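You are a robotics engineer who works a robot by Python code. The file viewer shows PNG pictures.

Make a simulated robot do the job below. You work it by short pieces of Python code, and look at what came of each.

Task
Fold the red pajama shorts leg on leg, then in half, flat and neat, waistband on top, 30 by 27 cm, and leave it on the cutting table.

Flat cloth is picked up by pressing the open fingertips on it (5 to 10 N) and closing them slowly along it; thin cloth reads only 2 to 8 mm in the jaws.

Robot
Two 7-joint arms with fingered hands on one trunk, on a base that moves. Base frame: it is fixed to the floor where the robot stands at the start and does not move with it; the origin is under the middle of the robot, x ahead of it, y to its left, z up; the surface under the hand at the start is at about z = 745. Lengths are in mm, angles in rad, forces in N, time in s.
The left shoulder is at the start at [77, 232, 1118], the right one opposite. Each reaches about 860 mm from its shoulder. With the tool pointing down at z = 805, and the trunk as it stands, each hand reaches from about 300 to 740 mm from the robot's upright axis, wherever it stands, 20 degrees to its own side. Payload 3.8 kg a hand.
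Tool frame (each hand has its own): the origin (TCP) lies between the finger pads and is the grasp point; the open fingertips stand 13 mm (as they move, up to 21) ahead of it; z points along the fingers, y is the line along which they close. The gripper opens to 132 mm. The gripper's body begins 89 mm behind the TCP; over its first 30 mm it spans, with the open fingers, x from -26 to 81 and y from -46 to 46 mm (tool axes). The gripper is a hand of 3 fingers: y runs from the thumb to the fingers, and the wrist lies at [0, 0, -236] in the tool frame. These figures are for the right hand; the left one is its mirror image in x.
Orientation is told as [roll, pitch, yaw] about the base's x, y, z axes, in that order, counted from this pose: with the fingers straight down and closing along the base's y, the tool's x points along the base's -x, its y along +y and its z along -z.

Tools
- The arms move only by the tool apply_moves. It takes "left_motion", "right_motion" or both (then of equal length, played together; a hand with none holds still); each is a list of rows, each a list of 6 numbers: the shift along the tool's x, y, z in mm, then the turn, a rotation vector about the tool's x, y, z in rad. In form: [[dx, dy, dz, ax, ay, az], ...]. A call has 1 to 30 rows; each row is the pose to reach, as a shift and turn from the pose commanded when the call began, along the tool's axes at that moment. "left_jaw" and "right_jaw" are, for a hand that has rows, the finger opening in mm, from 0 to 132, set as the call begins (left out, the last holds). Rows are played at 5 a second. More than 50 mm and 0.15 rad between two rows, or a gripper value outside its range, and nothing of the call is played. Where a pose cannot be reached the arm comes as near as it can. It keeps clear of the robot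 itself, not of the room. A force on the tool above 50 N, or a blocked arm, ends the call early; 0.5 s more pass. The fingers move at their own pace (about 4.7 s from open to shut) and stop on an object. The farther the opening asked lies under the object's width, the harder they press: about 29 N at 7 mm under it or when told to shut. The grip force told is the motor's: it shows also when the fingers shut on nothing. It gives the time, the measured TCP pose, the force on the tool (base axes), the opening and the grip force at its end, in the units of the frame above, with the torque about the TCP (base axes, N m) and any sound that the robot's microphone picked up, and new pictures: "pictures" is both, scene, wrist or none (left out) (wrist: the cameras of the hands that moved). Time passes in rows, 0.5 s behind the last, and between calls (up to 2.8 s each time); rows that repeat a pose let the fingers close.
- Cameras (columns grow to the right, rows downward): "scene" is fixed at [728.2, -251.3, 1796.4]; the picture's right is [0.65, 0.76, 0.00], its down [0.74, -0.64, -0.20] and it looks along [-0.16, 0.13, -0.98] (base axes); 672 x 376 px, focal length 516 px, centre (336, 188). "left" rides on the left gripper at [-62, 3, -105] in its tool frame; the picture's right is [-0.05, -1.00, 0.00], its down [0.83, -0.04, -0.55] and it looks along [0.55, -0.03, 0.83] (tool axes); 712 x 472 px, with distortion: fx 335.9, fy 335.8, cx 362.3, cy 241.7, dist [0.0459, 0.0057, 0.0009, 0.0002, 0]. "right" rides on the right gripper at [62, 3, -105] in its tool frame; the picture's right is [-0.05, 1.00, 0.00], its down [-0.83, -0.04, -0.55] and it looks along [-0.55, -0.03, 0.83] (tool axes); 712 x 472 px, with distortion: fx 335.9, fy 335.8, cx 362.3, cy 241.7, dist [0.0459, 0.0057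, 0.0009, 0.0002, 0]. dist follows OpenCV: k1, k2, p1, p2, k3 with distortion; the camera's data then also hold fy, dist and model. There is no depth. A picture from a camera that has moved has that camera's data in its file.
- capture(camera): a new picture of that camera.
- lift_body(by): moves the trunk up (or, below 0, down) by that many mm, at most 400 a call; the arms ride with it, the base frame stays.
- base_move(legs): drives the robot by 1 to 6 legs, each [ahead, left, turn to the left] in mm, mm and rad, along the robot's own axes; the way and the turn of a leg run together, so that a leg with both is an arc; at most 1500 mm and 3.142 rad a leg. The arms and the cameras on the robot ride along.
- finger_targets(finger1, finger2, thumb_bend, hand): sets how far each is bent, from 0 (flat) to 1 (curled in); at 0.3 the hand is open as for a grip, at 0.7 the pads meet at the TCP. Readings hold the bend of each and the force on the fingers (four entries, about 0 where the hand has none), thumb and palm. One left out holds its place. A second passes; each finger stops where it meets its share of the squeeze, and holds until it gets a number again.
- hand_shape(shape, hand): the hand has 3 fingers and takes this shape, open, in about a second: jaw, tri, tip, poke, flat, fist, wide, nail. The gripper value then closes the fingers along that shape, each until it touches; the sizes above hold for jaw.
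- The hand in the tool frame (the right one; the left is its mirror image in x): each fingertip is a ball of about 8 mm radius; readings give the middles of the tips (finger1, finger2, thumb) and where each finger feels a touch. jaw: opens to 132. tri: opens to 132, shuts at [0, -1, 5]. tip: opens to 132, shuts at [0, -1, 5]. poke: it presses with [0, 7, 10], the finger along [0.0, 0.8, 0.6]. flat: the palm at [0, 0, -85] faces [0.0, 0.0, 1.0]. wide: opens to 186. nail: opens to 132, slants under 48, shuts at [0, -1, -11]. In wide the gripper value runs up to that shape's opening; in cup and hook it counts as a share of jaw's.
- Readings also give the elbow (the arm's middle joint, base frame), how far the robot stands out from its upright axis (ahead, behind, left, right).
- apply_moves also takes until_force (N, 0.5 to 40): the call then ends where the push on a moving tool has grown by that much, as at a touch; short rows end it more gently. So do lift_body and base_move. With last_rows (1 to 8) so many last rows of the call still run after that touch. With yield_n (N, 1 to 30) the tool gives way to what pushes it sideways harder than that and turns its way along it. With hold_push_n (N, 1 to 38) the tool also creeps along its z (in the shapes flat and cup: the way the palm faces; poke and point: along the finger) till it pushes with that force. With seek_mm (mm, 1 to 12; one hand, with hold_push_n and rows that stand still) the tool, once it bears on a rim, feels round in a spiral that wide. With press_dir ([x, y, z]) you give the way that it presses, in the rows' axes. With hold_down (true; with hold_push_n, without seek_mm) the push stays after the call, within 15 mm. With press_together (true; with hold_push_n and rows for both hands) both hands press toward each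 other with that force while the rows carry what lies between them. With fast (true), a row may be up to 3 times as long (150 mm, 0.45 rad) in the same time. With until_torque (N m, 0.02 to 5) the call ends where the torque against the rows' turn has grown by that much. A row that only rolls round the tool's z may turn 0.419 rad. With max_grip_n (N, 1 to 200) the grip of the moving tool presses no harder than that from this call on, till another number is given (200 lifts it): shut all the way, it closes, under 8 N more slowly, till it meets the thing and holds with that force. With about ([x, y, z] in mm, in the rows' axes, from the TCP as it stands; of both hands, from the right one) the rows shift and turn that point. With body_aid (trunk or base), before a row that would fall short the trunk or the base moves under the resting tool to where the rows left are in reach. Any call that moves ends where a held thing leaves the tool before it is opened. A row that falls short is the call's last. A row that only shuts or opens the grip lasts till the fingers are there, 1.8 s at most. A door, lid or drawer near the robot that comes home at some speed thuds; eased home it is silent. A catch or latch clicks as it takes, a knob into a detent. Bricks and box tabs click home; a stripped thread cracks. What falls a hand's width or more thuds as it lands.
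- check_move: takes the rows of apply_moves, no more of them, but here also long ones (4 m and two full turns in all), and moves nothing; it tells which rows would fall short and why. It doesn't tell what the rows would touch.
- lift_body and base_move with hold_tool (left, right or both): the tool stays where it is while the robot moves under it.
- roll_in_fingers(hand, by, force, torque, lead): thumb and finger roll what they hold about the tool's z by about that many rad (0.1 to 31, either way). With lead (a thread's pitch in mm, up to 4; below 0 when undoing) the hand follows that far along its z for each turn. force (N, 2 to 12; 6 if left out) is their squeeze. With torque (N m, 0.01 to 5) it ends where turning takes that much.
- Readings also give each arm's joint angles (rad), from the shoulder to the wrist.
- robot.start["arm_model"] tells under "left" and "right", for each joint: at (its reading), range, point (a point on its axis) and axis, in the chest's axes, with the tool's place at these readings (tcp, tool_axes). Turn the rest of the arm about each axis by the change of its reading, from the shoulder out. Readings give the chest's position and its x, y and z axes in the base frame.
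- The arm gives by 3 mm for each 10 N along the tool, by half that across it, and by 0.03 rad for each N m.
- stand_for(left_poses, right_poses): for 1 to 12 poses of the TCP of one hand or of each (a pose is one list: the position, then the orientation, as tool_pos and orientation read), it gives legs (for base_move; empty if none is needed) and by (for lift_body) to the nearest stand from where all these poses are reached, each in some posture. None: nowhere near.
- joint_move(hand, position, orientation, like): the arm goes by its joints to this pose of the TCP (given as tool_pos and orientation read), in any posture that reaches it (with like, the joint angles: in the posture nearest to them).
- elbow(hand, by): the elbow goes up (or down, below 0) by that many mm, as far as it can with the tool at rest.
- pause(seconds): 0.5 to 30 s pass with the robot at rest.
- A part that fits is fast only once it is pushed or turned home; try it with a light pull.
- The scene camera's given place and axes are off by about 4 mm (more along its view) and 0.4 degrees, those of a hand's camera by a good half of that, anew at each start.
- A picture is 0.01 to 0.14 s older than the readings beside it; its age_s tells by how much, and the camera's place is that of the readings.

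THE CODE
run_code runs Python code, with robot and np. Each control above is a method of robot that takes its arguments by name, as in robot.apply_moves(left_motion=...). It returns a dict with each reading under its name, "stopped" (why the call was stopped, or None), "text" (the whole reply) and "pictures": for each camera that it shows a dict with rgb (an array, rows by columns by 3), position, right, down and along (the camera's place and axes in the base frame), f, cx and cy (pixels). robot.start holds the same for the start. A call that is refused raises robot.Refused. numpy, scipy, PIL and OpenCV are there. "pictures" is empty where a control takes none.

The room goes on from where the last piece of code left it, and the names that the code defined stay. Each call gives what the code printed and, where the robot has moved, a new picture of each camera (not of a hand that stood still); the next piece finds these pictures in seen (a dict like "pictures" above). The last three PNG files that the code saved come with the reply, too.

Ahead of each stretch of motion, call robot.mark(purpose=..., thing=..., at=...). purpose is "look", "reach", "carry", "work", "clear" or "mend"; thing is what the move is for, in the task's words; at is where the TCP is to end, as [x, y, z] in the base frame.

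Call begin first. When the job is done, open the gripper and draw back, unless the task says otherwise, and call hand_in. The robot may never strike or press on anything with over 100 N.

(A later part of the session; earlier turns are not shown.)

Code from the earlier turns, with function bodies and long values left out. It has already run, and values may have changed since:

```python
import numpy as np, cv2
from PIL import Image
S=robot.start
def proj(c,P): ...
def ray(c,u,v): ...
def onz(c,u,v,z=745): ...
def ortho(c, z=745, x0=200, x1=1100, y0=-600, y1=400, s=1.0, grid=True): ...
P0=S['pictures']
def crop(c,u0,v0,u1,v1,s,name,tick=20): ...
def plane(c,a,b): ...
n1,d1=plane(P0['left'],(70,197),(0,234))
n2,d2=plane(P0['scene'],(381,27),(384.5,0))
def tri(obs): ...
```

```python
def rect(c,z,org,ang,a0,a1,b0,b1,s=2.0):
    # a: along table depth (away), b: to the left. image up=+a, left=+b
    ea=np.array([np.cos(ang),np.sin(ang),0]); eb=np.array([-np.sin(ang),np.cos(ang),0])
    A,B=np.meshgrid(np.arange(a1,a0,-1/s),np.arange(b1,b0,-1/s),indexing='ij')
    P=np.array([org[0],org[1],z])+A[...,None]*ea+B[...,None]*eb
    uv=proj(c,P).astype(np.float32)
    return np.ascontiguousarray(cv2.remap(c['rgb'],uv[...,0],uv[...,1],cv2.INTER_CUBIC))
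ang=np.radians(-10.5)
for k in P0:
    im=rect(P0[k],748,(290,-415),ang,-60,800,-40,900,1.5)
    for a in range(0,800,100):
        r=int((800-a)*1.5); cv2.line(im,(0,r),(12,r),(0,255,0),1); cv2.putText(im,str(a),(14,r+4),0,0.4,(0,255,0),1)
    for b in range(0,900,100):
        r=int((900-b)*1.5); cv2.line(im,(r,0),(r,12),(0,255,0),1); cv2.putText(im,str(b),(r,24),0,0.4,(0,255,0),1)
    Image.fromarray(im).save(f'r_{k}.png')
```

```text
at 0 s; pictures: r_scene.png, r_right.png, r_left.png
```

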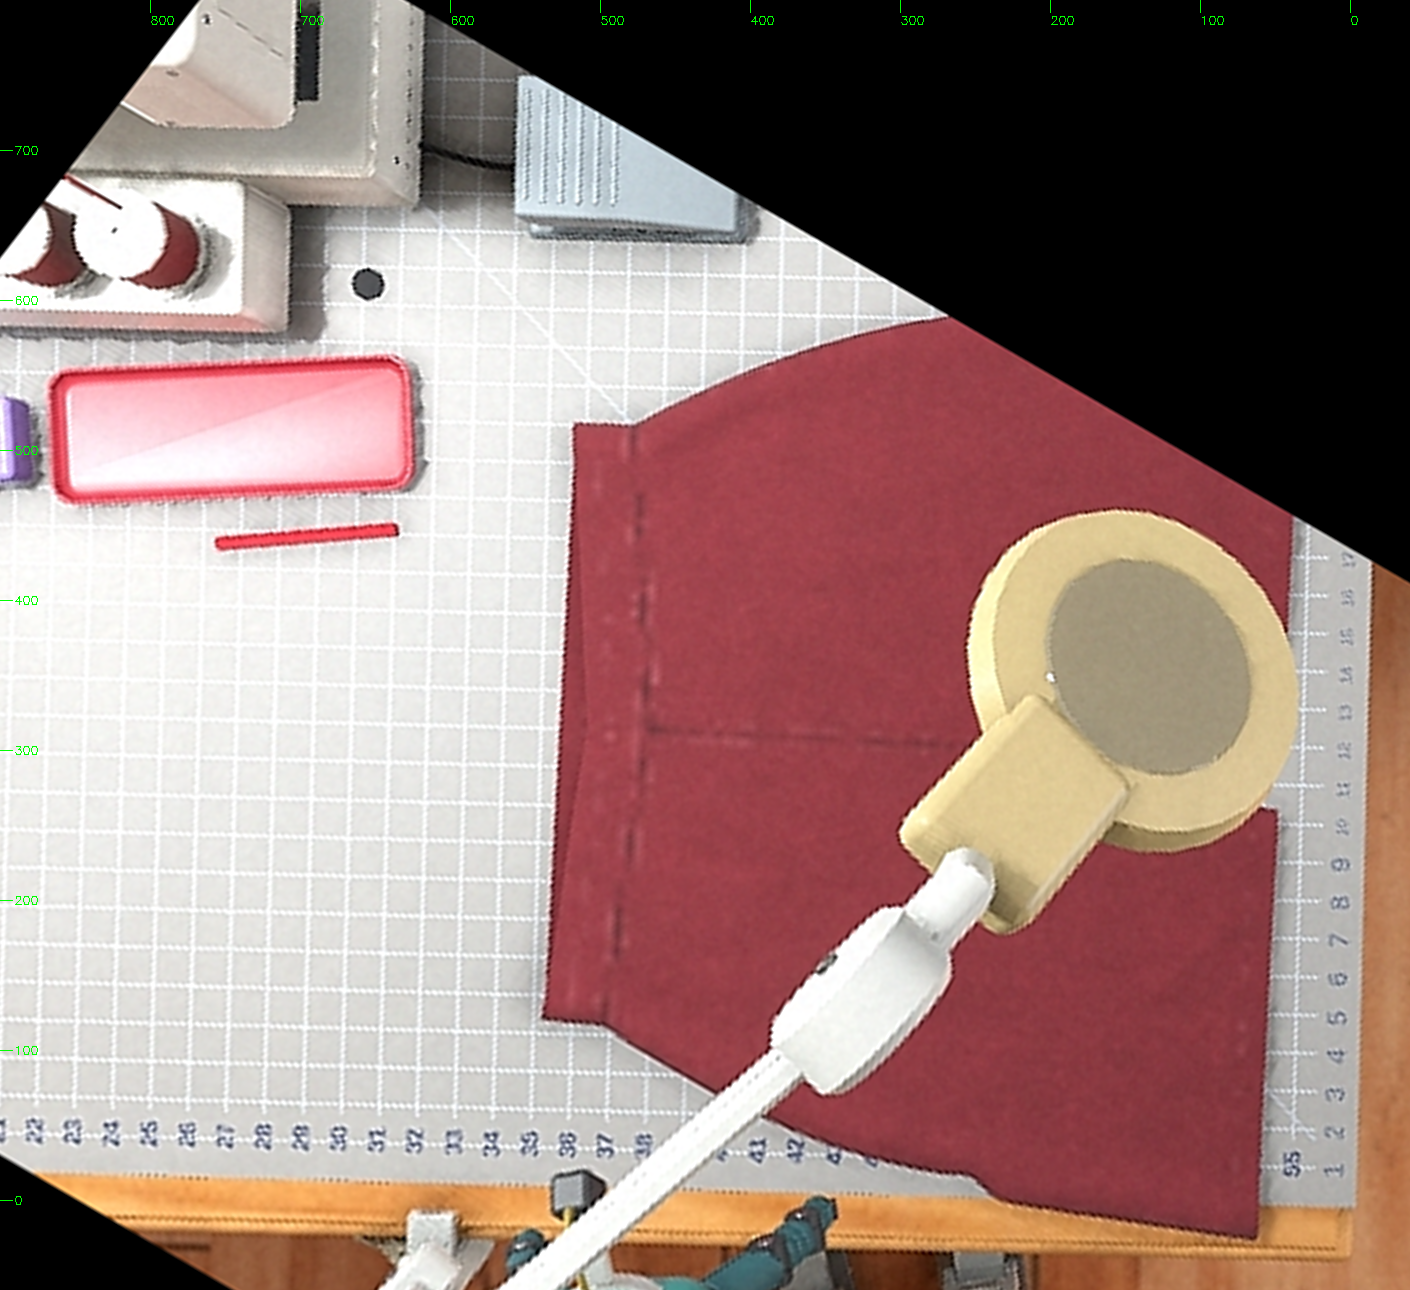

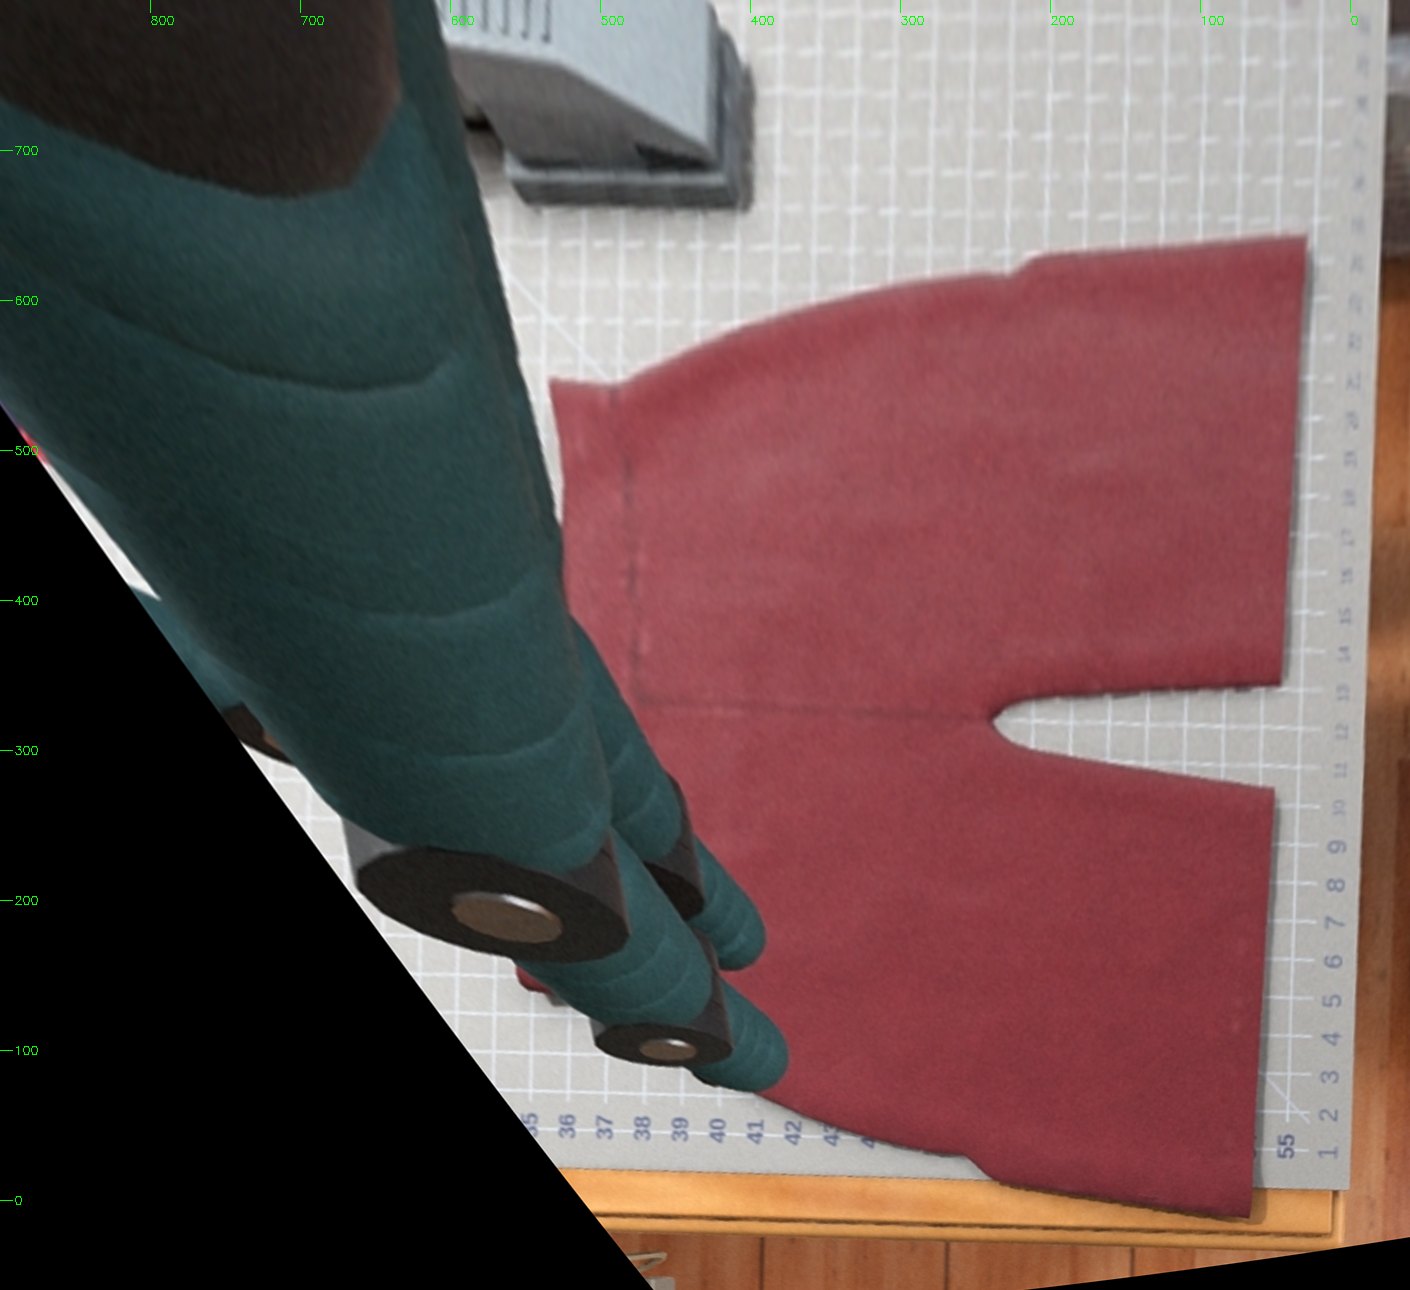

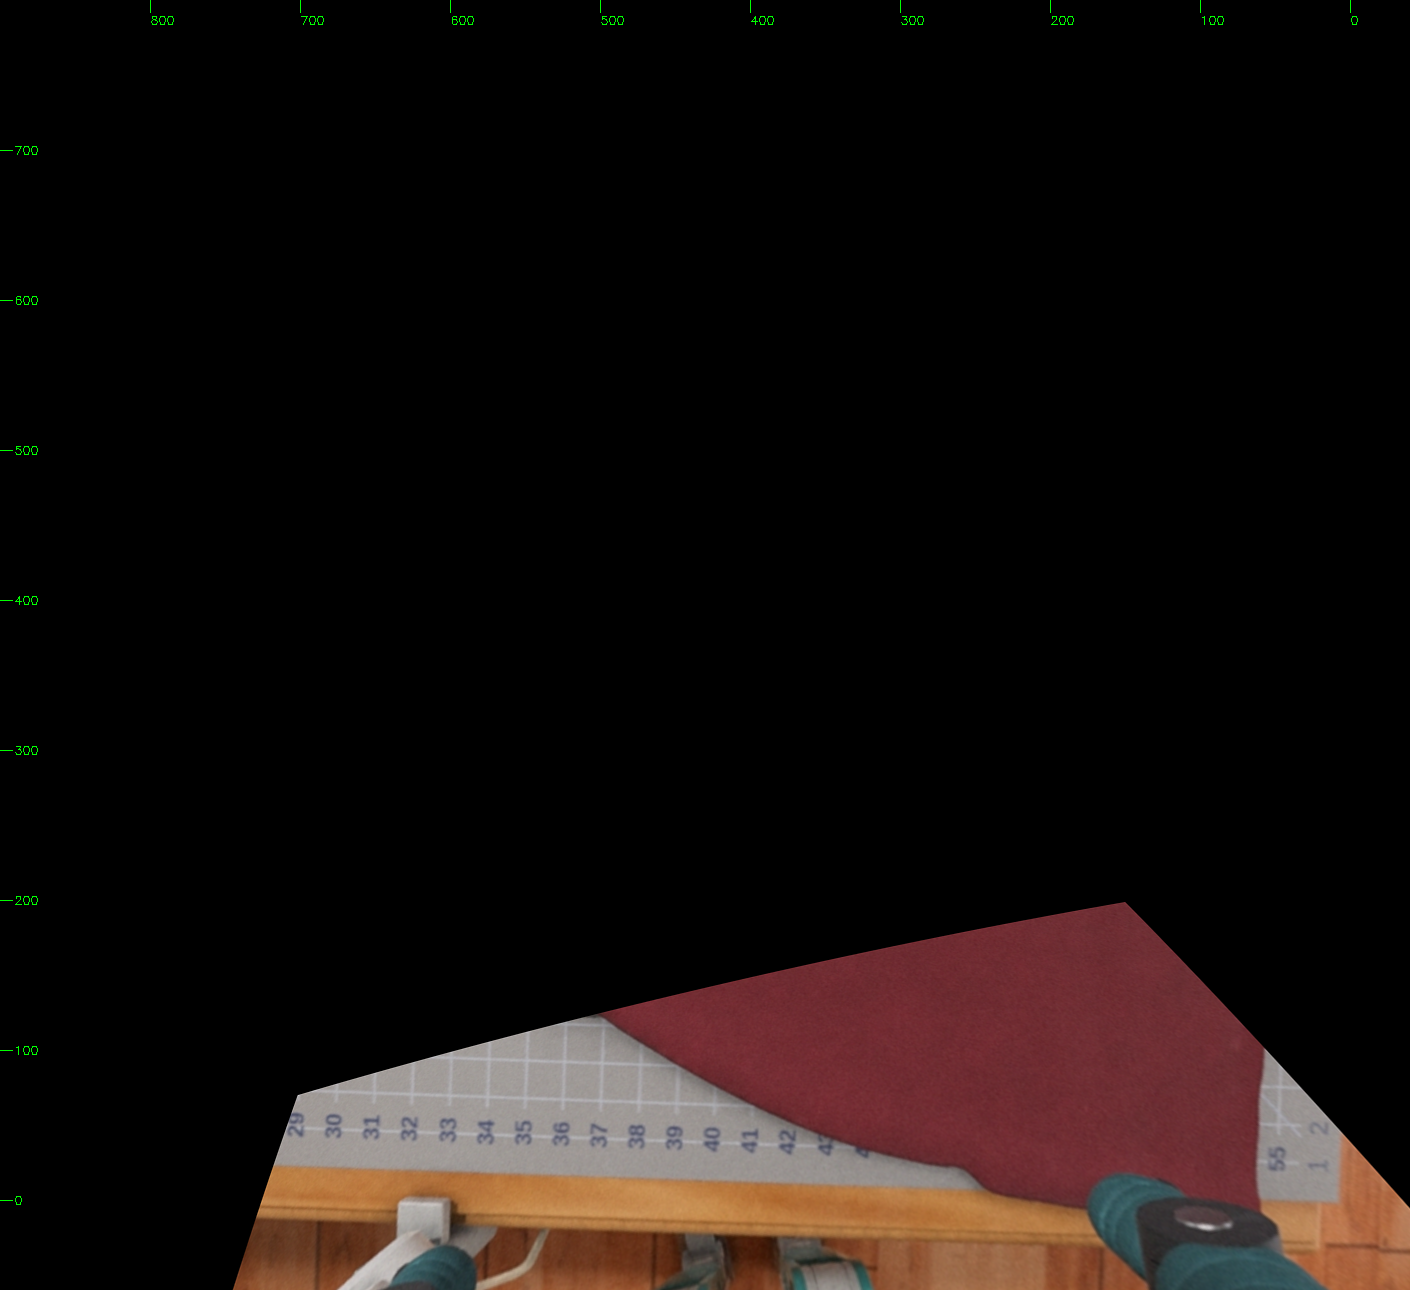

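```python
from scipy.spatial.transform import Rotation as Rot, Slerp
R0=np.diag([-1.,1,-1])
def Rof(o): return Rot.from_euler('xyz',o).as_matrix()@R0
def oof(R): return Rot.from_matrix(R@R0).as_euler('xyz')
last=dict(S)
def pose(h,r=None):
    r=r or last; return np.array(r[h+'_tool_pos'],float),Rof(r[h+'_orientation'])
def rows_from(p0,Rr,poses):
    return [list(map(float,np.r_[Rr.T@(p-p0),Rot.from_matrix(Rr.T@R).as_rotvec()])) for p,R in poses]
def line(p0,Ra,p1,Rb,n,ease=False):
    sl=Slerp([0,1],Rot.from_matrix([Ra,Rb])); t=np.arange(1,n+1)/n
    if ease: t=0.5*t+0.5*(3*t*t-2*t**3)
    return [(p0+(p1-p0)*s,sl(min(s,1)).as_matrix()) for s in t]
def Rty(tilt,yaw,spin=0):
    # spin about own axis, then tilt fingers forward, then yaw (degrees)
    return (Rot.from_euler('z',yaw,degrees=True)*Rot.from_euler('y',-tilt,degrees=True)*Rot.from_euler('z',spin,degrees=True)).as_matrix()@R0
p,R=pose('right')
for tp,t,y in [((400,-330,980),75,40),((420,-330,960),70,35),((430,-340,940),65,30)]:
    rows=rows_from(p,R,line(p,R,np.array(tp,float),Rty(t,y),12))
    r=robot.check_move(right_motion=rows); print(r['text']); print(r.keys())
```

```text
every row is in reach
right fingertips at the last pose, as now bent (base frame): [[354.0, -272.0, 967.0], [358.0, -268.0, 990.0], [451.0, -385.0, 979.0]]
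dict_keys(['stopped', 'text', 'every row is in reach', 'right fingertips at the last pose, as now bent (base frame)', 'pictures'])
every row is in reach
right fingertips at the last pose, as now bent (base frame): [[378.0, -269.0, 947.0], [385.0, -264.0, 970.0], [466.0, -389.0, 959.0]]
dict_keys(['stopped', 'text', 'every row is in reach', 'right fingertips at the last pose, as now bent (base frame)', 'pictures'])
every row is in reach
right fingertips at the last pose, as now bent (base frame): [[392.0, -276.0, 927.0], [401.0, -271.0, 949.0], [471.0, -403.0, 938.0]]
dict_keys(['stopped', 'text', 'every row is in reach', 'right fingertips at the last pose, as now bent (base frame)', 'pictures'])
at 0 s; pictures: scene
```

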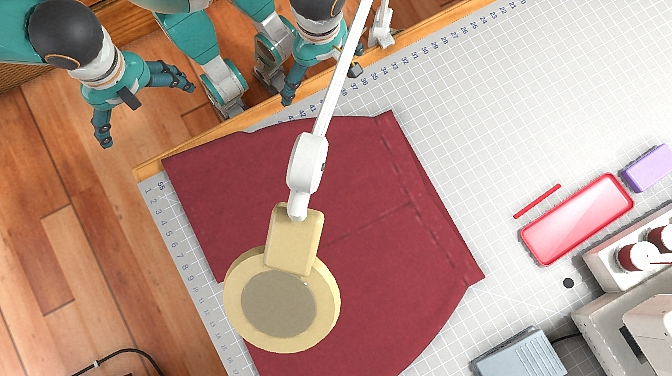

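```python
from scipy.optimize import least_squares
from scipy import ndimage as ndi
G=25.4
# mat frame: origin at (col 55,row 1), a away, b left
def matP(M,a,b,h=0):
    x,y,z,t=M; a=np.asarray(a,float); b=np.asarray(b,float)
    return np.stack([x+a*np.cos(t)-b*np.sin(t),y+a*np.sin(t)+b*np.cos(t),z+h+0*a],-1)
def adj(c,d):
    c2=dict(c); Rm=Rot.from_rotvec(np.array(d[3:])/1000).as_matrix()
    c2['position']=np.array(c['position'])+d[:3]
    for k in('right','down','along'): c2[k]=Rm@np.array(c[k])
    return c2
def gridpts(c,M,rows=range(1,30),cols=range(0,45),W=11):
    g=c['rgb'].astype(np.float32); gray=g.mean(2); sat=(g.max(2)-g.min(2))
    out=[]
    t=np.arange(-W,W+.01,0.5)
    A,B=np.meshgrid(t,t,indexing='ij')
    for i in rows:
        for j in cols:
            uv=proj(c,matP(M,i*G+A,j*G+B)).astype(np.float32)
            if uv[...,0].min()<1 or uv[...,1].min()<1 or uv[...,0].max()>gray.shape[1]-2 or uv[...,1].max()>gray.shape[0]-2: continue
            s=cv2.remap(sat,uv[...,0],uv[...,1],cv2.INTER_LINEAR)
            p=cv2.remap(gray,uv[...,0],uv[...,1],cv2.INTER_CUBIC)
            if s.max()>32 or p.min()<110: continue
            pa=ndi.gaussian_filter1d(p.mean(1),1.5); pb=ndi.gaussian_filter1d(p.mean(0),1.5)
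            ia,ib=pa.argmax(),pb.argmax()
            if min(ia,ib)<3 or max(ia,ib)>len(t)-4: continue
            if pa.max()-np.median(pa)<4 or pb.max()-np.median(pb)<4: continue
            f=lambda q,k: t[k]+0.25*(q[k-1]-q[k+1])/(q[k-1]-2*q[k]+q[k+1])
            out.append((i*G,j*G,*proj(c,matP(M,i*G+f(pa,ia),j*G+f(pb,ib)))))
    return np.array(out)
def fitcam(c,M,Minit=None,its=3,**kw):
    cc=c; d=np.zeros(6)
    for it in range(its):
        g=gridpts(cc,Minit if (it==0 and Minit is not None) else M,**kw)
        def res(d): return np.r_[(proj(adj(c,d),matP(M,g[:,0],g[:,1]))-g[:,2:]).ravel(),d[:3]/30,d[3:]/30]
        s=least_squares(res,d,loss='soft_l1',f_scale=0.3); d=s.x; cc=adj(c,d)
    return cc,d,g,np.median(abs(s.fun[:-6]))
def fromrect(a,b): 
    t=np.radians(-10.5); return 290+a*np.cos(t)-b*np.sin(t),-415+a*np.sin(t)+b*np.cos(t)
Mi={'scene':(*fromrect(21.3,38.7),748,np.radians(-12.0)),'left':(*fromrect(27,47),745,np.radians(-12.2)),'right':(*fromrect(33.3,42.7),747,np.radians(-12.0))}
GP={}
for k in P0:
    cc,d,g,e=fitcam(P0[k],Mi[k],rows=range(1,30 if k=='scene' else 16)); GP[k]=g; print(k,len(g),d.round(1),e)
    if k=='right':
        g=gridpts(cc,Mi[k],rows=range(1,30)); GP[k]=g
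# joint fit: mat pose + small camera errors
sig={'scene':(4,7),'left':(4,6),'right':(4,6)}
def res(v):
    M=(v[0],v[1],v[2],v[3]/1000); o=[]
    for n,k in enumerate(P0):
        d=v[4+6*n:10+6*n]; g=GP[k]
        r=(proj(adj(P0[k],d),matP(M,g[:,0],g[:,1]))-g[:,2:]).ravel()/0.4
        o+= [r/np.sqrt(1+abs(r)/2),d[:3]/sig[k][0],d[3:]/sig[k][1]]
    return np.concatenate(o)
s=least_squares(res,np.r_[Mi['right'][:3],Mi['right'][3]*1000,np.zeros(18)])
v=s.x; M=(v[0],v[1],v[2],v[3]/1000); print(np.round(M,3),np.degrees(M[3]))
C0={}; D0={}
for n,k in enumerate(P0): D0[k]=v[4+6*n:10+6*n]; C0[k]=adj(P0[k],D0[k]); print(k,D0[k].round(1),np.median(abs(proj(C0[k],matP(M,GP[k][:,0],GP[k][:,1]))-GP[k][:,2:])))
```

```text
scene 382 [-4.2 -2.7 -0.4  2.3 -2.9 -0.9] 0.07076561104713619
right 28 [ 3.7 -1.7  1.5  5.3 10.6  2.8] 0.0780885489002685
left 12 [ 1.7  3.9  0.  -1.9  1.3  5.9] 0.05756313836096183
[ 3.23953e+02 -3.76997e+02  7.46381e+02 -2.14000e-01] -12.235960189036685
scene [ 2.1 -0.5 -1.9  2.3 -3.1 -5. ] 0.0697987378495668
right [-2.6  0.1  0.4  6.2 10.1 -0.7] 0.10134274707900204
left [ 0.5  0.4  1.5 -1.9  0.6  5.2] 0.05315487474308611
at 0 s; pictures: none, as the robot has not moved
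```

```python
def toM(P):
    P=np.asarray(P,float); d=P[...,:2]-np.array(M[:2]); t=M[3]
    return np.stack([d[...,0]*np.cos(t)+d[...,1]*np.sin(t),-d[...,0]*np.sin(t)+d[...,1]*np.cos(t)],-1)
def mrect(c,h=0,a0=-100,a1=700,b0=-80,b1=640,s=1.5,ticks=True):
    A,B=np.meshgrid(a1-np.arange(int((a1-a0)*s))/s,b1-np.arange(int((b1-b0)*s))/s,indexing='ij')
    uv=proj(c,matP(M,A,B,h)).astype(np.float32)
    im=np.ascontiguousarray(cv2.remap(c['rgb'],uv[...,0],uv[...,1],cv2.INTER_CUBIC))
    if ticks:
        for a in range(int(np.ceil(a0/50)*50),int(a1),50):
            r=int((a1-a)*s); cv2.line(im,(0,r),(12,r),(0,200,0),1); cv2.putText(im,str(a),(14,r+4),0,0.4,(0,200,0),1)
        for b in range(int(np.ceil(b0/50)*50),int(b1),50):
            r=int((b1-b)*s); cv2.line(im,(r,0),(r,12),(0,200,0),1); cv2.putText(im,str(b),(r-10,24),0,0.4,(0,200,0),1)
    return im
def redmask(im):
    f=im.astype(float); return (f[...,0]>1.45*f[...,1])&(f[...,2]>0.97*f[...,1])&(f[...,0]>50)
for n,ob in dict(nearhem=[('right',302.5,36),('scene',162,159.5)],nearin=[('right',286.5,257.5),('scene',216.5,282)],farw=[('right',526,389),('scene',484.5,276.5)],nearw=[('right',660,217),('scene',391,109.5)]).items():
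    p,e=tri([(C0[k],u,v) for k,u,v in ob]); print(n,p,e,toM(p).round(1))
ims=[mrect(C0[k],6) for k in('scene','right')]
Image.fromarray((0.5*ims[0]+0.5*ims[1]).astype(np.uint8)).save('a.png')
m=redmask(ims[0])|redmask(ims[1]); m=ndi.binary_opening(m,iterations=2)
l,n=ndi.label(m); m=ndi.binary_fill_holes(l==np.argmax(np.bincount(l[l>0])))
cn=max(cv2.findContours(m.astype(np.uint8),cv2.RETR_EXTERNAL,cv2.CHAIN_APPROX_NONE)[0],key=len)
ap=cv2.approxPolyDP(cn,3,True)[:,0]
OUT=np.c_[700-ap[:,1]/1.5,640-ap[:,0]/1.5]; print(OUT.round())
```

```text
nearhem [ 284.6 -342.5  749.6] [1.1 1.1] [-45.8  25.4]
nearin [ 557.6 -410.4  751.1] [0.7 0.7] [235.4  16.9]
farw [897.    1.2 755.5] [3.1 3.1] [479.9 491.1]
nearw [516.2  93.4 756.6] [1.5 1.5] [ 88.2 500.5]
[[585.   9.]
 [587.  19.]
 [578.  91.]
 [573. 167.]
 [571. 181.]
 [558. 199.]
 [556. 235.]
 [560. 243.]
 [555. 267.]
 [528. 355.]
 [481. 452.]
 [484. 495.]
 [432. 489.]
 [ 98. 499.]
 [104. 511.]
 [ 95. 509.]
 [ 87. 497.]
 [ 84. 458.]
 [ 41. 385.]
 [ 71. 349.]
 [ 80. 349.]
 [ 67. 335.]
 [ 57. 331.]
 [ 47. 331.]
 [ 26. 350.]
 [ 13. 320.]
 [ -4. 262.]
 [-10. 215.]
 [-25. 195.]
 [-45.  27.]
 [-22.  23.]
 [236.  17.]
 [239.  26.]
 [235.  31.]
 [255. 177.]
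 [264. 197.]
 [274. 203.]
 [282. 195.]
 [289. 177.]
 [303.  15.]]
at 0 s; pictures: a.png
```

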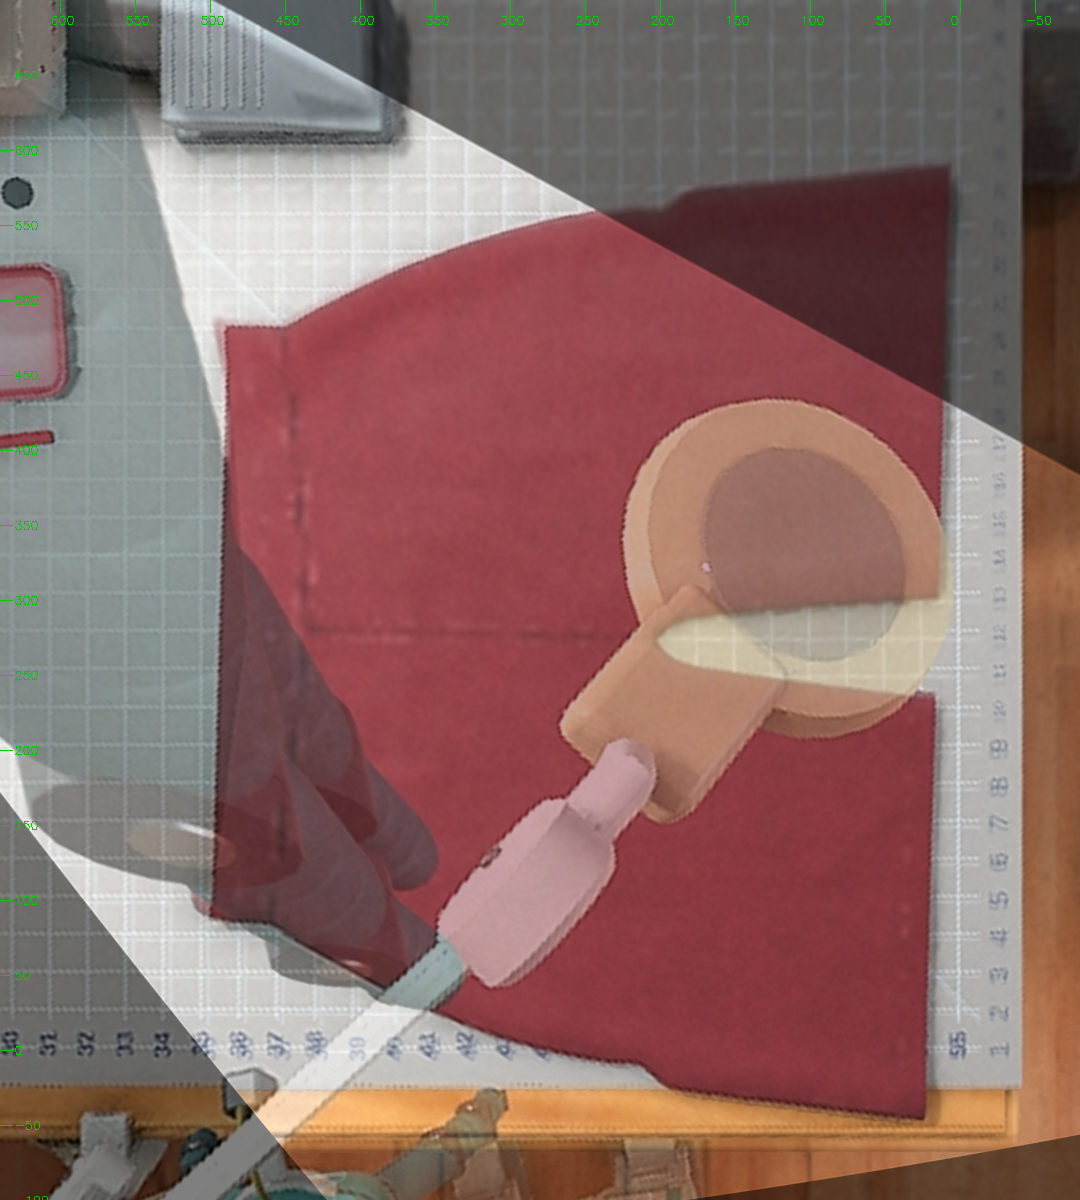

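```python
HALF=np.array([(33,0),(318,0),(297,175),(285,192),(277,245),(250,335),(197,440),(197,478),(0,478),(0,187),(14,163)],float)
from matplotlib.path import Path as MP
```

```text
Traceback (most recent call last):
  File "code9", line 3, in <module>
    from matplotlib.path import Path as MP
ModuleNotFoundError: No module named 'matplotlib'
at 0 s; pictures: none, as the robot has not moved
```

```python
HALF=np.array([(33,0),(318,0),(297,175),(285,192),(277,245),(250,335),(197,440),(197,478),(0,478),(0,187),(14,163)],float)
mk=np.zeros((500,340),np.uint8); cv2.fillPoly(mk,[HALF.astype(np.int32)],1)
vv,uu=np.nonzero(mk); PT=np.c_[uu,vv].astype(float)
def fold(p0,tilt):
    n=np.array([-np.sin(np.radians(tilt)),np.cos(np.radians(tilt))]); d=(PT-p0)@n
    Q=PT-2*np.maximum(d,0)[:,None]*n
    r=cv2.minAreaRect(Q.astype(np.float32)); e=np.array([n[1],-n[0]])
    area=len(np.unique(np.floor(Q/3).astype(int),axis=0))*9
    W=np.array([(0,478),(197,478)],float); W=W-2*((W-p0)@n)[:,None]*n
    return 'minrect',np.round(r[1]),'along fold',np.round([np.ptp(Q@e),np.ptp(Q@n)]),'garment axes',np.ptp(Q,axis=0).round(),'fill',round(area/r[1][0]/r[1][1],2),W.round().tolist()
for t in (0,3,4.5,6,7.5,9.1,11,13): print(t,*fold(np.array([137,239.]),t))
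print('centroid',PT.mean(0)); w,V=np.linalg.eigh(np.cov(PT.T)); print(np.degrees(np.arctan2(V[0,1],V[1,1])))
print('minrect of half',cv2.minAreaRect(PT.astype(np.float32)))
def W(a,b,h=0): return matP(M,a,b,h)
yawT=np.degrees(M[3])
def P6(p,R): return list(map(float,np.r_[p,oof(R)]))
for tl in (0,15,30):
  for spin in (0,90):
    r=robot.stand_for(left_poses=[P6(W(465,470,15),Rty(tl,yawT,-spin)),P6(W(105,480,15),Rty(0,yawT,-spin))],right_poses=[P6(W(570,30,15),Rty(tl,yawT,spin)),P6(W(-25,45,15),Rty(0,yawT,spin))])
    print(tl,spin,r['text'])
```

```text
0 minrect [318. 239.] along fold [318. 239.] garment axes [318. 239.] fill 0.96 [[0.0, 0.0], [197.0, 0.0]]
3 minrect [308. 248.] along fold [308. 248.] garment axes [318. 259.] fill 0.94 [[26.0, -13.0], [222.0, 8.0]]
4.5 minrect [303. 252.] along fold [303. 252.] garment axes [318. 268.] fill 0.93 [[39.0, -18.0], [234.0, 12.0]]
6 minrect [297. 257.] along fold [297. 257.] garment axes [318. 276.] fill 0.93 [[53.0, -23.0], [245.0, 18.0]]
7.5 minrect [293. 261.] along fold [293. 261.] garment axes [318. 284.] fill 0.93 [[67.0, -27.0], [257.0, 24.0]]
9.1 minrect [292. 265.] along fold [292. 265.] garment axes [318. 291.] fill 0.92 [[82.0, -31.0], [269.0, 31.0]]
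11 minrect [291. 269.] along fold [293. 269.] garment axes [318. 299.] fill 0.91 [[100.0, -34.0], [282.0, 40.0]]
13 minrect [291. 274.] along fold [297. 274.] garment axes [318. 305.] fill 0.89 [[119.0, -36.0], [296.0, 50.0]]
centroid [141.07672806 224.06534761]
-14.156722053768526
minrect of half ((142.02444458007812, 236.96298217773438), (293.9312744140625, 512.4833374023438), 6.842773914337158)
0 0 legs: None
by: None
0 90 legs: None
by: None
15 0 legs: None
by: None
15 90 legs: None
by: None
30 0 legs: None
by: None
30 90 legs: None
by: None
at 0 s; pictures: scene
```

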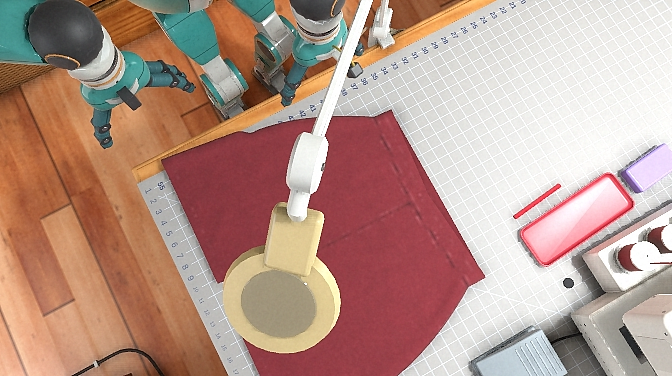

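```python
def sf(L,Rr):
    kw={}
    if L: kw['left_poses']=[P6(*x) for x in L]
    if Rr: kw['right_poses']=[P6(*x) for x in Rr]
    r=robot.stand_for(**kw); 
    if r['legs'] is None: return None
    x,y,t=last['robot x, y, heading']
    for l in r['legs']:
        x+=l[0]*np.cos(t+l[2]/2)-l[1]*np.sin(t+l[2]/2); y+=l[0]*np.sin(t+l[2]/2)+l[1]*np.cos(t+l[2]/2); t+=l[2]
    return r['legs'],r['by'],toM([x,y]).round(),round(np.degrees(t)-yawT)
print('robot now',toM([0,0]))
for tl in (0,15,30):
  for spin in (0,90,-90):
    L=[(W(465,470,15),Rty(tl,yawT,-spin))];Rr=[(W(570,30,15),Rty(tl,yawT,spin))]
    print('far',tl,spin,'L',sf(L,None),'R',sf(None,Rr),'both',sf(L,Rr))
for spin in (0,90,-90):
    L=[(W(105,480,15),Rty(0,yawT,-spin))];Rr=[(W(-25,45,15),Rty(0,yawT,spin))]
    print('near',spin,sf(L,Rr))
```

```text
robot now [-396.49388995  299.77510882]
far 0 0 L ([[225.0, 0.0, 0.0], [0.0, 0.0, -0.524]], -100.0, array([-178.,  344.]), -18) R ([[600.0, -600.0, 0.0], [0.0, 0.0, 0.262]], 0.0, array([ 312., -166.]), 27) both ([[600.0, -600.0, 0.0], [0.0, 0.0, 0.262]], 0.0, array([ 312., -166.]), 27)
far 0 90 L ([[225.0, 0.0, 0.0], [0.0, 0.0, -0.524]], -100.0, array([-178.,  344.]), -18) R ([[600.0, -600.0, 0.0], [0.0, 0.0, 0.262]], 0.0, array([ 312., -166.]), 27) both ([[600.0, -600.0, 0.0], [0.0, 0.0, 0.262]], 0.0, array([ 312., -166.]), 27)
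far 0 -90 L ([[225.0, 0.0, 0.0], [0.0, 0.0, -0.524]], -100.0, array([-178.,  344.]), -18) R ([[600.0, -600.0, 0.0], [0.0, 0.0, 0.262]], 0.0, array([ 312., -166.]), 27) both ([[600.0, -600.0, 0.0], [0.0, 0.0, 0.262]], 0.0, array([ 312., -166.]), 27)
far 15 0 L ([[225.0, 0.0, 0.0], [0.0, 0.0, -0.262]], -100.0, array([-178.,  344.]), -3) R ([[225.0, 0.0, 0.0], [0.0, 0.0, 0.524]], -100.0, array([-178.,  344.]), 42) both ([[600.0, -600.0, 0.0], [0.0, 0.0, 0.262]], 0.0, array([ 312., -166.]), 27)
far 15 90 L ([[225.0, 0.0, 0.0], [0.0, 0.0, -0.262]], -100.0, array([-178.,  344.]), -3) R ([[225.0, 0.0, 0.0], [0.0, 0.0, 0.524]], -100.0, array([-178.,  344.]), 42) both ([[600.0, -600.0, 0.0], [0.0, 0.0, 0.262]], 0.0, array([ 312., -166.]), 27)
far 15 -90 L ([[225.0, 0.0, 0.0], [0.0, 0.0, -0.262]], -100.0, array([-178.,  344.]), -3) R ([[225.0, 0.0, 0.0], [0.0, 0.0, 0.524]], -100.0, array([-178.,  344.]), 42) both ([[600.0, -600.0, 0.0], [0.0, 0.0, 0.262]], 0.0, array([ 312., -166.]), 27)
far 30 0 L ([[225.0, 0.0, 0.0]], -100.0, array([-178.,  344.]), 12) R ([[225.0, 0.0, 0.0], [0.0, 0.0, 0.262]], 0.0, array([-178.,  344.]), 27) both ([[225.0, 0.0, 0.0]], -100.0, array([-178.,  344.]), 12)
far 30 90 L ([[225.0, 0.0, 0.0]], -100.0, array([-178.,  344.]), 12) R ([[225.0, 0.0, 0.0], [0.0, 0.0, 0.262]], 0.0, array([-178.,  344.]), 27) both ([[225.0, 0.0, 0.0]], -100.0, array([-178.,  344.]), 12)
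far 30 -90 L ([[225.0, 0.0, 0.0]], -100.0, array([-178.,  344.]), 12) R ([[225.0, 0.0, 0.0], [0.0, 0.0, 0.262]], 0.0, array([-178.,  344.]), 27) both ([[225.0, 0.0, 0.0]], -100.0, array([-178.,  344.]), 12)
near 0 ([], 0.0, array([-398.,  297.]), 12)
near 90 ([], 0.0, array([-398.,  297.]), 12)
near -90 ([], 0.0, array([-398.,  297.]), 12)
at 0 s; pictures: scene
```

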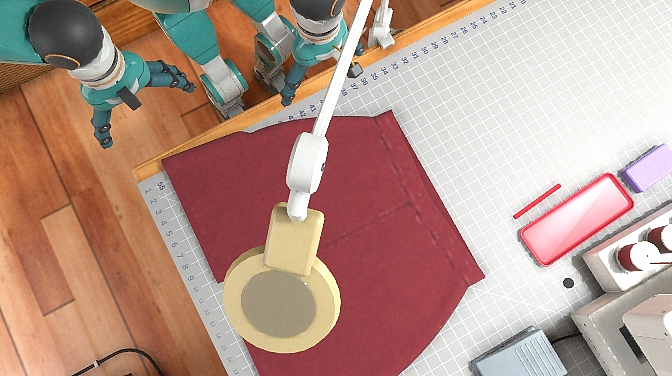

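```python
def show(r,keys=('tool_pos','orientation','contact_force','finger_gap','gripper_force','elbow','joint angles')):
    print('t',r.get('time_s'),'stopped',r['stopped'])
    for h in('left','right'):
        print(h,{k:r.get(h+'_'+k) for k in keys}, 'M',toM(r[h+'_tool_pos']).round(1) if h+'_tool_pos' in r else '')
    print(r.get('robot x, y, heading'),r.get('chest position'),r.get('chest axes'),r.get('trunk travel left (down, up)'))
def upd(r):
    for k,v in r.items():
        if k not in('pictures','text'): last[k]=v
    return r
p,R=pose('right'); tp=np.array([400,-330,980.])
robot.mark(purpose='look',thing='lamp over the shorts',at=tp.tolist())
rows=rows_from(p,R,line(p,R,tp,Rty(75,40),13,True))
r=upd(robot.apply_moves(right_motion=rows,pictures='both')); show(r); P1=r['pictures']
crop(P1['right'],0,0,712,472,2,'a.png',50)
```

```text
t 3.1 stopped None
left {'tool_pos': [435.8, -28.9, 990.6], 'orientation': [0.002, 0.001, -0.007], 'contact_force': [0.1, 0.1, 0.0], 'finger_gap': 131.8, 'gripper_force': 0.1, 'elbow': [343.0, 244.9, 1302.0], 'joint angles': [2.599, 0.686, -1.815, 1.686, -0.937, 1.26, -0.251]} M [ 35.5 363.9]
right {'tool_pos': [400.5, -330.2, 980.1], 'orientation': [-0.003, -1.312, 0.7], 'contact_force': [-1.3, -1.2, 0.0], 'finger_gap': 131.8, 'gripper_force': 0.0, 'elbow': [-26.9, -475.9, 878.7], 'joint angles': [-0.021, 0.738, 0.824, 2.349, -1.356, 1.04, 1.012]} M [64.9 62. ]
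[-2.3, -1.9, -0.006] [34.9, -0.3, 1096.8] [[0.9114, 0.0, -0.4115], [0.0, 1.0, 0.0], [0.4115, 0.0, 0.9114]] [-397.0, 85.0]
at 3 s; pictures: scene, right, a.png
```

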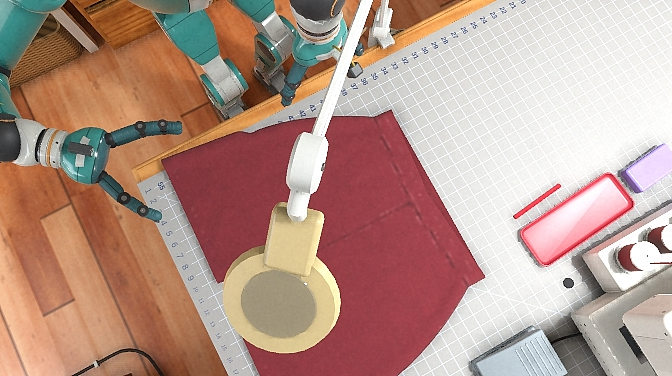

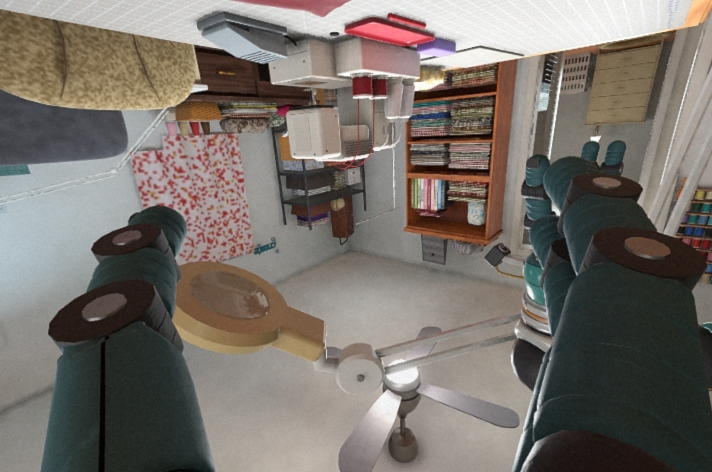

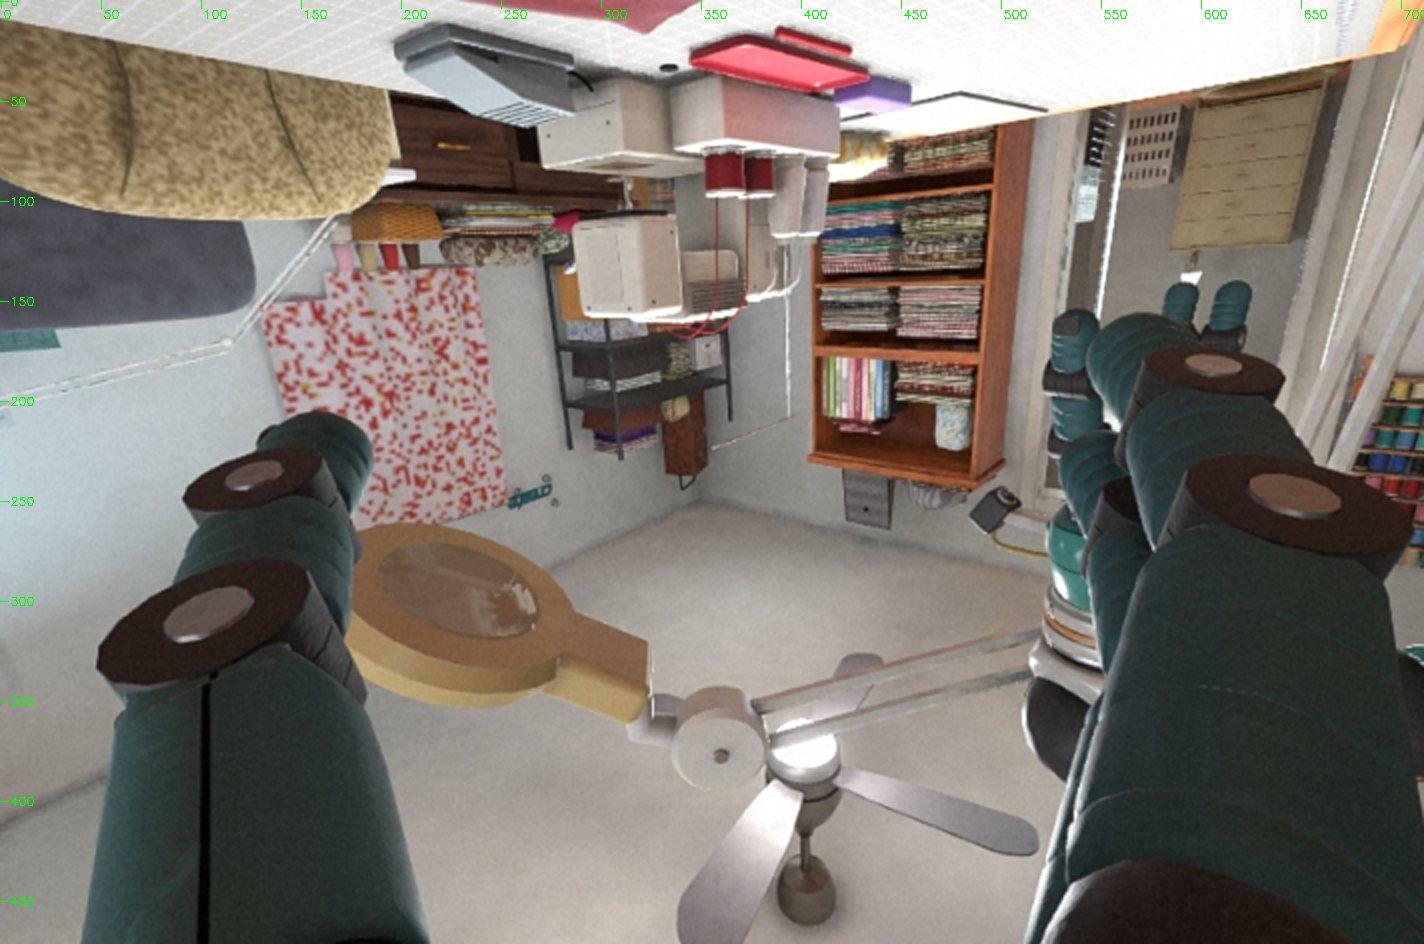

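```python
cr=P1['right']; cs=C0['scene']
def rep(n,obs):
    p,e=tri(obs); print(n,p,e,'M',toM(p).round()); return p
hd=rep('lens',[(cr,229,294),(cs,278,303)])
jt=rep('joint',[(cr,360,370),(cs,306,163)])
print('head diam',116*((hd-cs['position'])@cs['along'])/516.5)
def isect(c1,a1,b1,c2,uv):
    n,d=plane(c1,a1,b1); o=np.array(c2['position']); dd=ray(c2,*uv); return o+dd*(d-n@o)/(n@dd)
for nm,(a,b) in dict(lowbar=((378,352),(516,317)),upbar=((386,370),(513,337))).items():
    for uv in ((319.5,130),(345,55),(365,0),(372,-20)):
        q=isect(cr,a,b,cs,uv); print(nm,uv,q.round(),toM(q).round())
crop(cr,560,0,712,260,4,'a.png',10)
```

```text
lens [ 690.3 -308.3 1126.5] [3. 3.] M [343. 145.]
joint [ 604.5 -183.3 1251.7] [0.7 0.7] M [233. 249.]
head diam 146.49717349887723
lowbar (319.5, 130) [ 577. -142. 1222.] [197. 284.]
lowbar (345, 55) [ 519.  -51. 1203.] [122. 360.]
lowbar (365, 0) [ 473.   24. 1189.] [ 61. 423.]
lowbar (372, -20) [ 455.   52. 1184.] [ 37. 447.]
upbar (319.5, 130) [ 587. -149. 1259.] [209. 279.]
upbar (345, 55) [ 532.  -64. 1241.] [137. 350.]
upbar (365, 0) [ 489.    6. 1228.] [ 80. 410.]
upbar (372, -20) [ 472.   33. 1222.] [ 58. 433.]
at 3 s; pictures: a.png
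```

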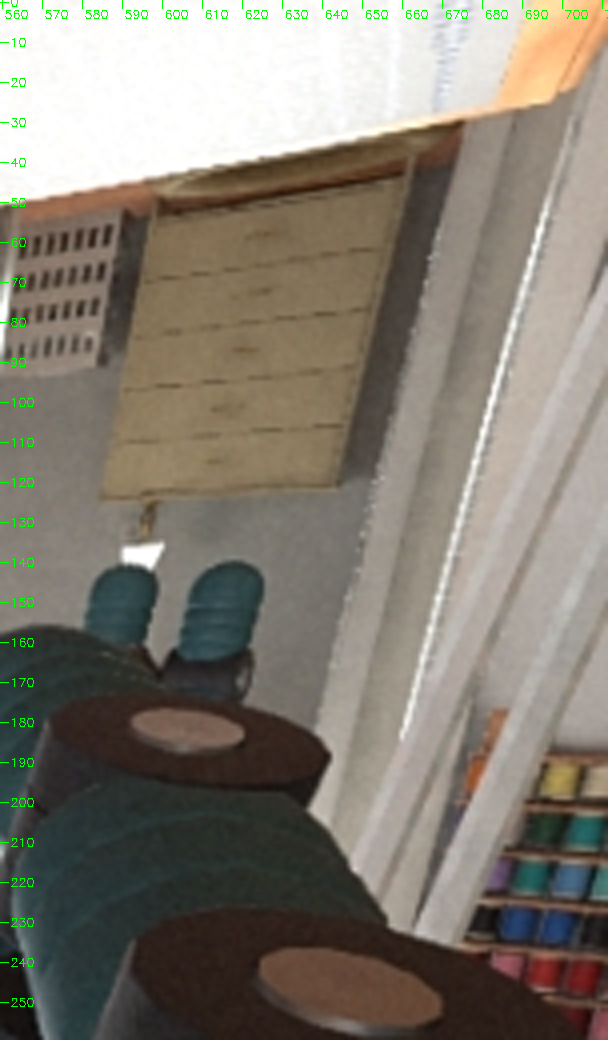

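```python
# lamp plane: vertical through joint and clamp
cl=np.array([372,188,760.]); 
nL=np.cross(jt-cl,[0,0,1]); nL/=np.linalg.norm(nL); print(nL,(hd-cl)@nL)
def onL(c,u,v):
    o=np.array(c['position']); d=ray(c,u,v); return o+d*((cl-o)@nL)/(d@nL)
for nm,c,uv in [('post1',cr,(649,215)),('post1',cr,(712,68)),('post2',cr,(667,232)),('post2',cr,(712,135)),('postL',C0['left'],(70,197)),('postL',C0['left'],(0,234)),
  ('low',cr,(378,352)),('low',cr,(516,317)),('up',cr,(386,370)),('up',cr,(513,337)),('neck',cr,(324,342)),('headnear',cr,(283,318)),('headfar',cr,(178,285))]:
    q=onL(c,*uv); print(nm,q.round(),toM(q).round())
# head rim fit
rim=[(178,272),(190,263),(208,261),(235,265),(262,277),(281,295),(277,330),(262,342),(238,346),(210,340),(188,327),(175,311)]
rims=[(221,300),(228,270),(238,262),(335,300),(331,280),(325,326),(305,347),(280,352),(250,345),(230,326)]
def res(v):
    c=v[:3]; n=np.array([v[3],v[4],1]); n/=np.linalg.norm(n); o=[]
    for cam,pts,off in((cr,rim,0),(cs,rims,v[6])):
        for uv in pts:
            d=ray(cam,*uv); p=np.array(cam['position']); cc=c+n*off; q=p+d*((cc-p)@n)/(d@n); o.append(np.linalg.norm(q-cc)-v[5])
    return np.r_[o,(v[6]-20)/3]
s=least_squares(res,np.r_[hd,0.2,-0.3,73,20]); print(s.x.round(2),abs(s.fun).max())
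HC=s.x[:3]; HN=np.array([s.x[3],s.x[4],1]); HN/=np.linalg.norm(HN); HR=s.x[5]
e1=np.cross(HN,[1,0,0]); e1/=np.linalg.norm(e1); e2=np.cross(HN,e1)
for t in np.radians(np.arange(0,360,45)):
    q=HC+HR*(e1*np.cos(t)+e2*np.sin(t)); print(toM(q).round(),round(q[2]))
for uv in [(200,252),(300,262),(400,280),(420,305),(520,320),(450,400)]:
    q=onz(C0['left'],*uv,0); print('floor',uv,q.round(),toM(q).round())
for uv in [(0,97),(60,62),(130,2)]:
    q=onz(cs,*uv,0); print('floor scene',uv,q.round(),toM(q).round())
print('knee',tri([(C0['left'],383,228),(cs,224,82)]),tri([(C0['left'],300,228),(cs,274,48)]))
print(robot.pause.__doc__)
```

```text
[-0.84754916 -0.53071689  0.        ] -6.380107229296834
post1 [ 411.  126. 1070.] [-22. 510.]
post1 [397. 148. 913.] [-40. 528.]
post2 [ 395.  151. 1094.] [-42. 531.]
post2 [384. 168. 981.] [-56. 545.]
postL [353. 218. 825.] [-98. 588.]
postL [393. 154. 943.] [-45. 534.]
low [ 592. -163. 1227.] [216. 266.]
low [ 493.   -5. 1196.] [ 86. 399.]
up [ 586. -154. 1257.] [209. 273.]
up [ 494.   -6. 1227.] [ 87. 398.]
neck [ 628. -221. 1202.] [264. 217.]
headnear [ 652. -260. 1162.] [296. 184.]
headfar [ 709. -351. 1105.] [371. 107.]
[ 6.84940e+02 -3.03810e+02  1.13076e+03  4.40000e-01 -4.40000e-01
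  7.00600e+01  1.81700e+01] 5.063594788136328
[324. 211.] 1159
[284. 176.] 1167
[276. 124.] 1155
[303.  87.] 1128
[351.  85.] 1103
[390. 121.] 1094
[399. 172.] 1107
[371. 209.] 1134
floor (200, 252) [-311.  575.    0.] [-823.  796.]
floor (300, 262) [-343.  185.    0.] [-771.  408.]
floor (400, 280) [-418. -233.    0.] [-755.  -17.]
floor (420, 305) [-558. -339.    0.] [-870. -149.]
floor (520, 320) [-625. -806.    0.] [-836. -620.]
floor (450, 400) [-1272.  -608.     0.] [-1510.  -564.]
floor scene (0, 97) [-614. -712.    0.] [-845. -527.]
floor scene (60, 62) [-584. -467.    0.] [-869. -280.]
floor scene (130, 2) [-614. -123.    0.] [-971.   50.]
knee (array([ 64.1, -98. , 383.9]), array([4.2, 4.2])) (array([ 72.8,  91.4, 397.1]), array([12.4, 12.4]))
None
at 3 s; pictures: none, as the robot has not moved
```

```python
p,R=pose('right')
for x in (660,680,700,720,740,760,780,820):
    rows=rows_from(p,R,[(np.array([x,-240,762.]),Rty(0,0))])
    r=robot.check_move(right_motion=rows); print(x,r['text'].split('right fingertips')[0])
```

```text
660 every row is in reach

680 every row is in reach

700 right hand would fall short: row 1 (row 1: the arm is stretched; short by 3.0 mm and 0.017 rad; the last pose is in reach with the trunk moved by -50.0 mm; with body_aid the robot looks for a place from which the rows are in reach)

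720 right hand would fall short: row 1 (row 1: the arm is stretched; short by 15.0 mm and 0.052 rad; the last pose is in reach with the trunk moved by -100.0 mm; with body_aid the robot looks for a place from which the rows are in reach)

740 right hand would fall short: row 1 (row 1: the arm is stretched; short by 29.0 mm and 0.105 rad; the last pose is in reach with the trunk moved by -200.0 mm; with body_aid the robot looks for a place from which the rows are in reach)

760 right hand would fall short: row 1 (row 1: the arm is stretched; short by 41.0 mm and 0.14 rad; no clear posture reaches the last pose from here; it does with the base 100.0 mm ahead and 0.0 to the left and the trunk moved by -150.0; it does with the tool turned by [0.0, -0.524, 0.0] rad about the base axes; with body_aid the robot looks for a place from which the rows are in reach)

780 right hand would fall short: row 1 (row 1: the arm is stretched; short by 55.0 mm and 0.175 rad; no clear posture reaches the last pose from here; it does with the base 100.0 mm ahead and 0.0 to the left and the trunk moved by -150.0; with body_aid the robot looks for a place from which the rows are in reach)

820 right hand would fall short: row 1 (row 1: the arm is stretched; short by 83.0 mm and 0.244 rad; no clear posture reaches the last pose from here; it does with the base 200.0 mm ahead and 0.0 to the left; with body_aid the robot looks for a place from which the rows are in reach)
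at 3 s; pictures: scene
```

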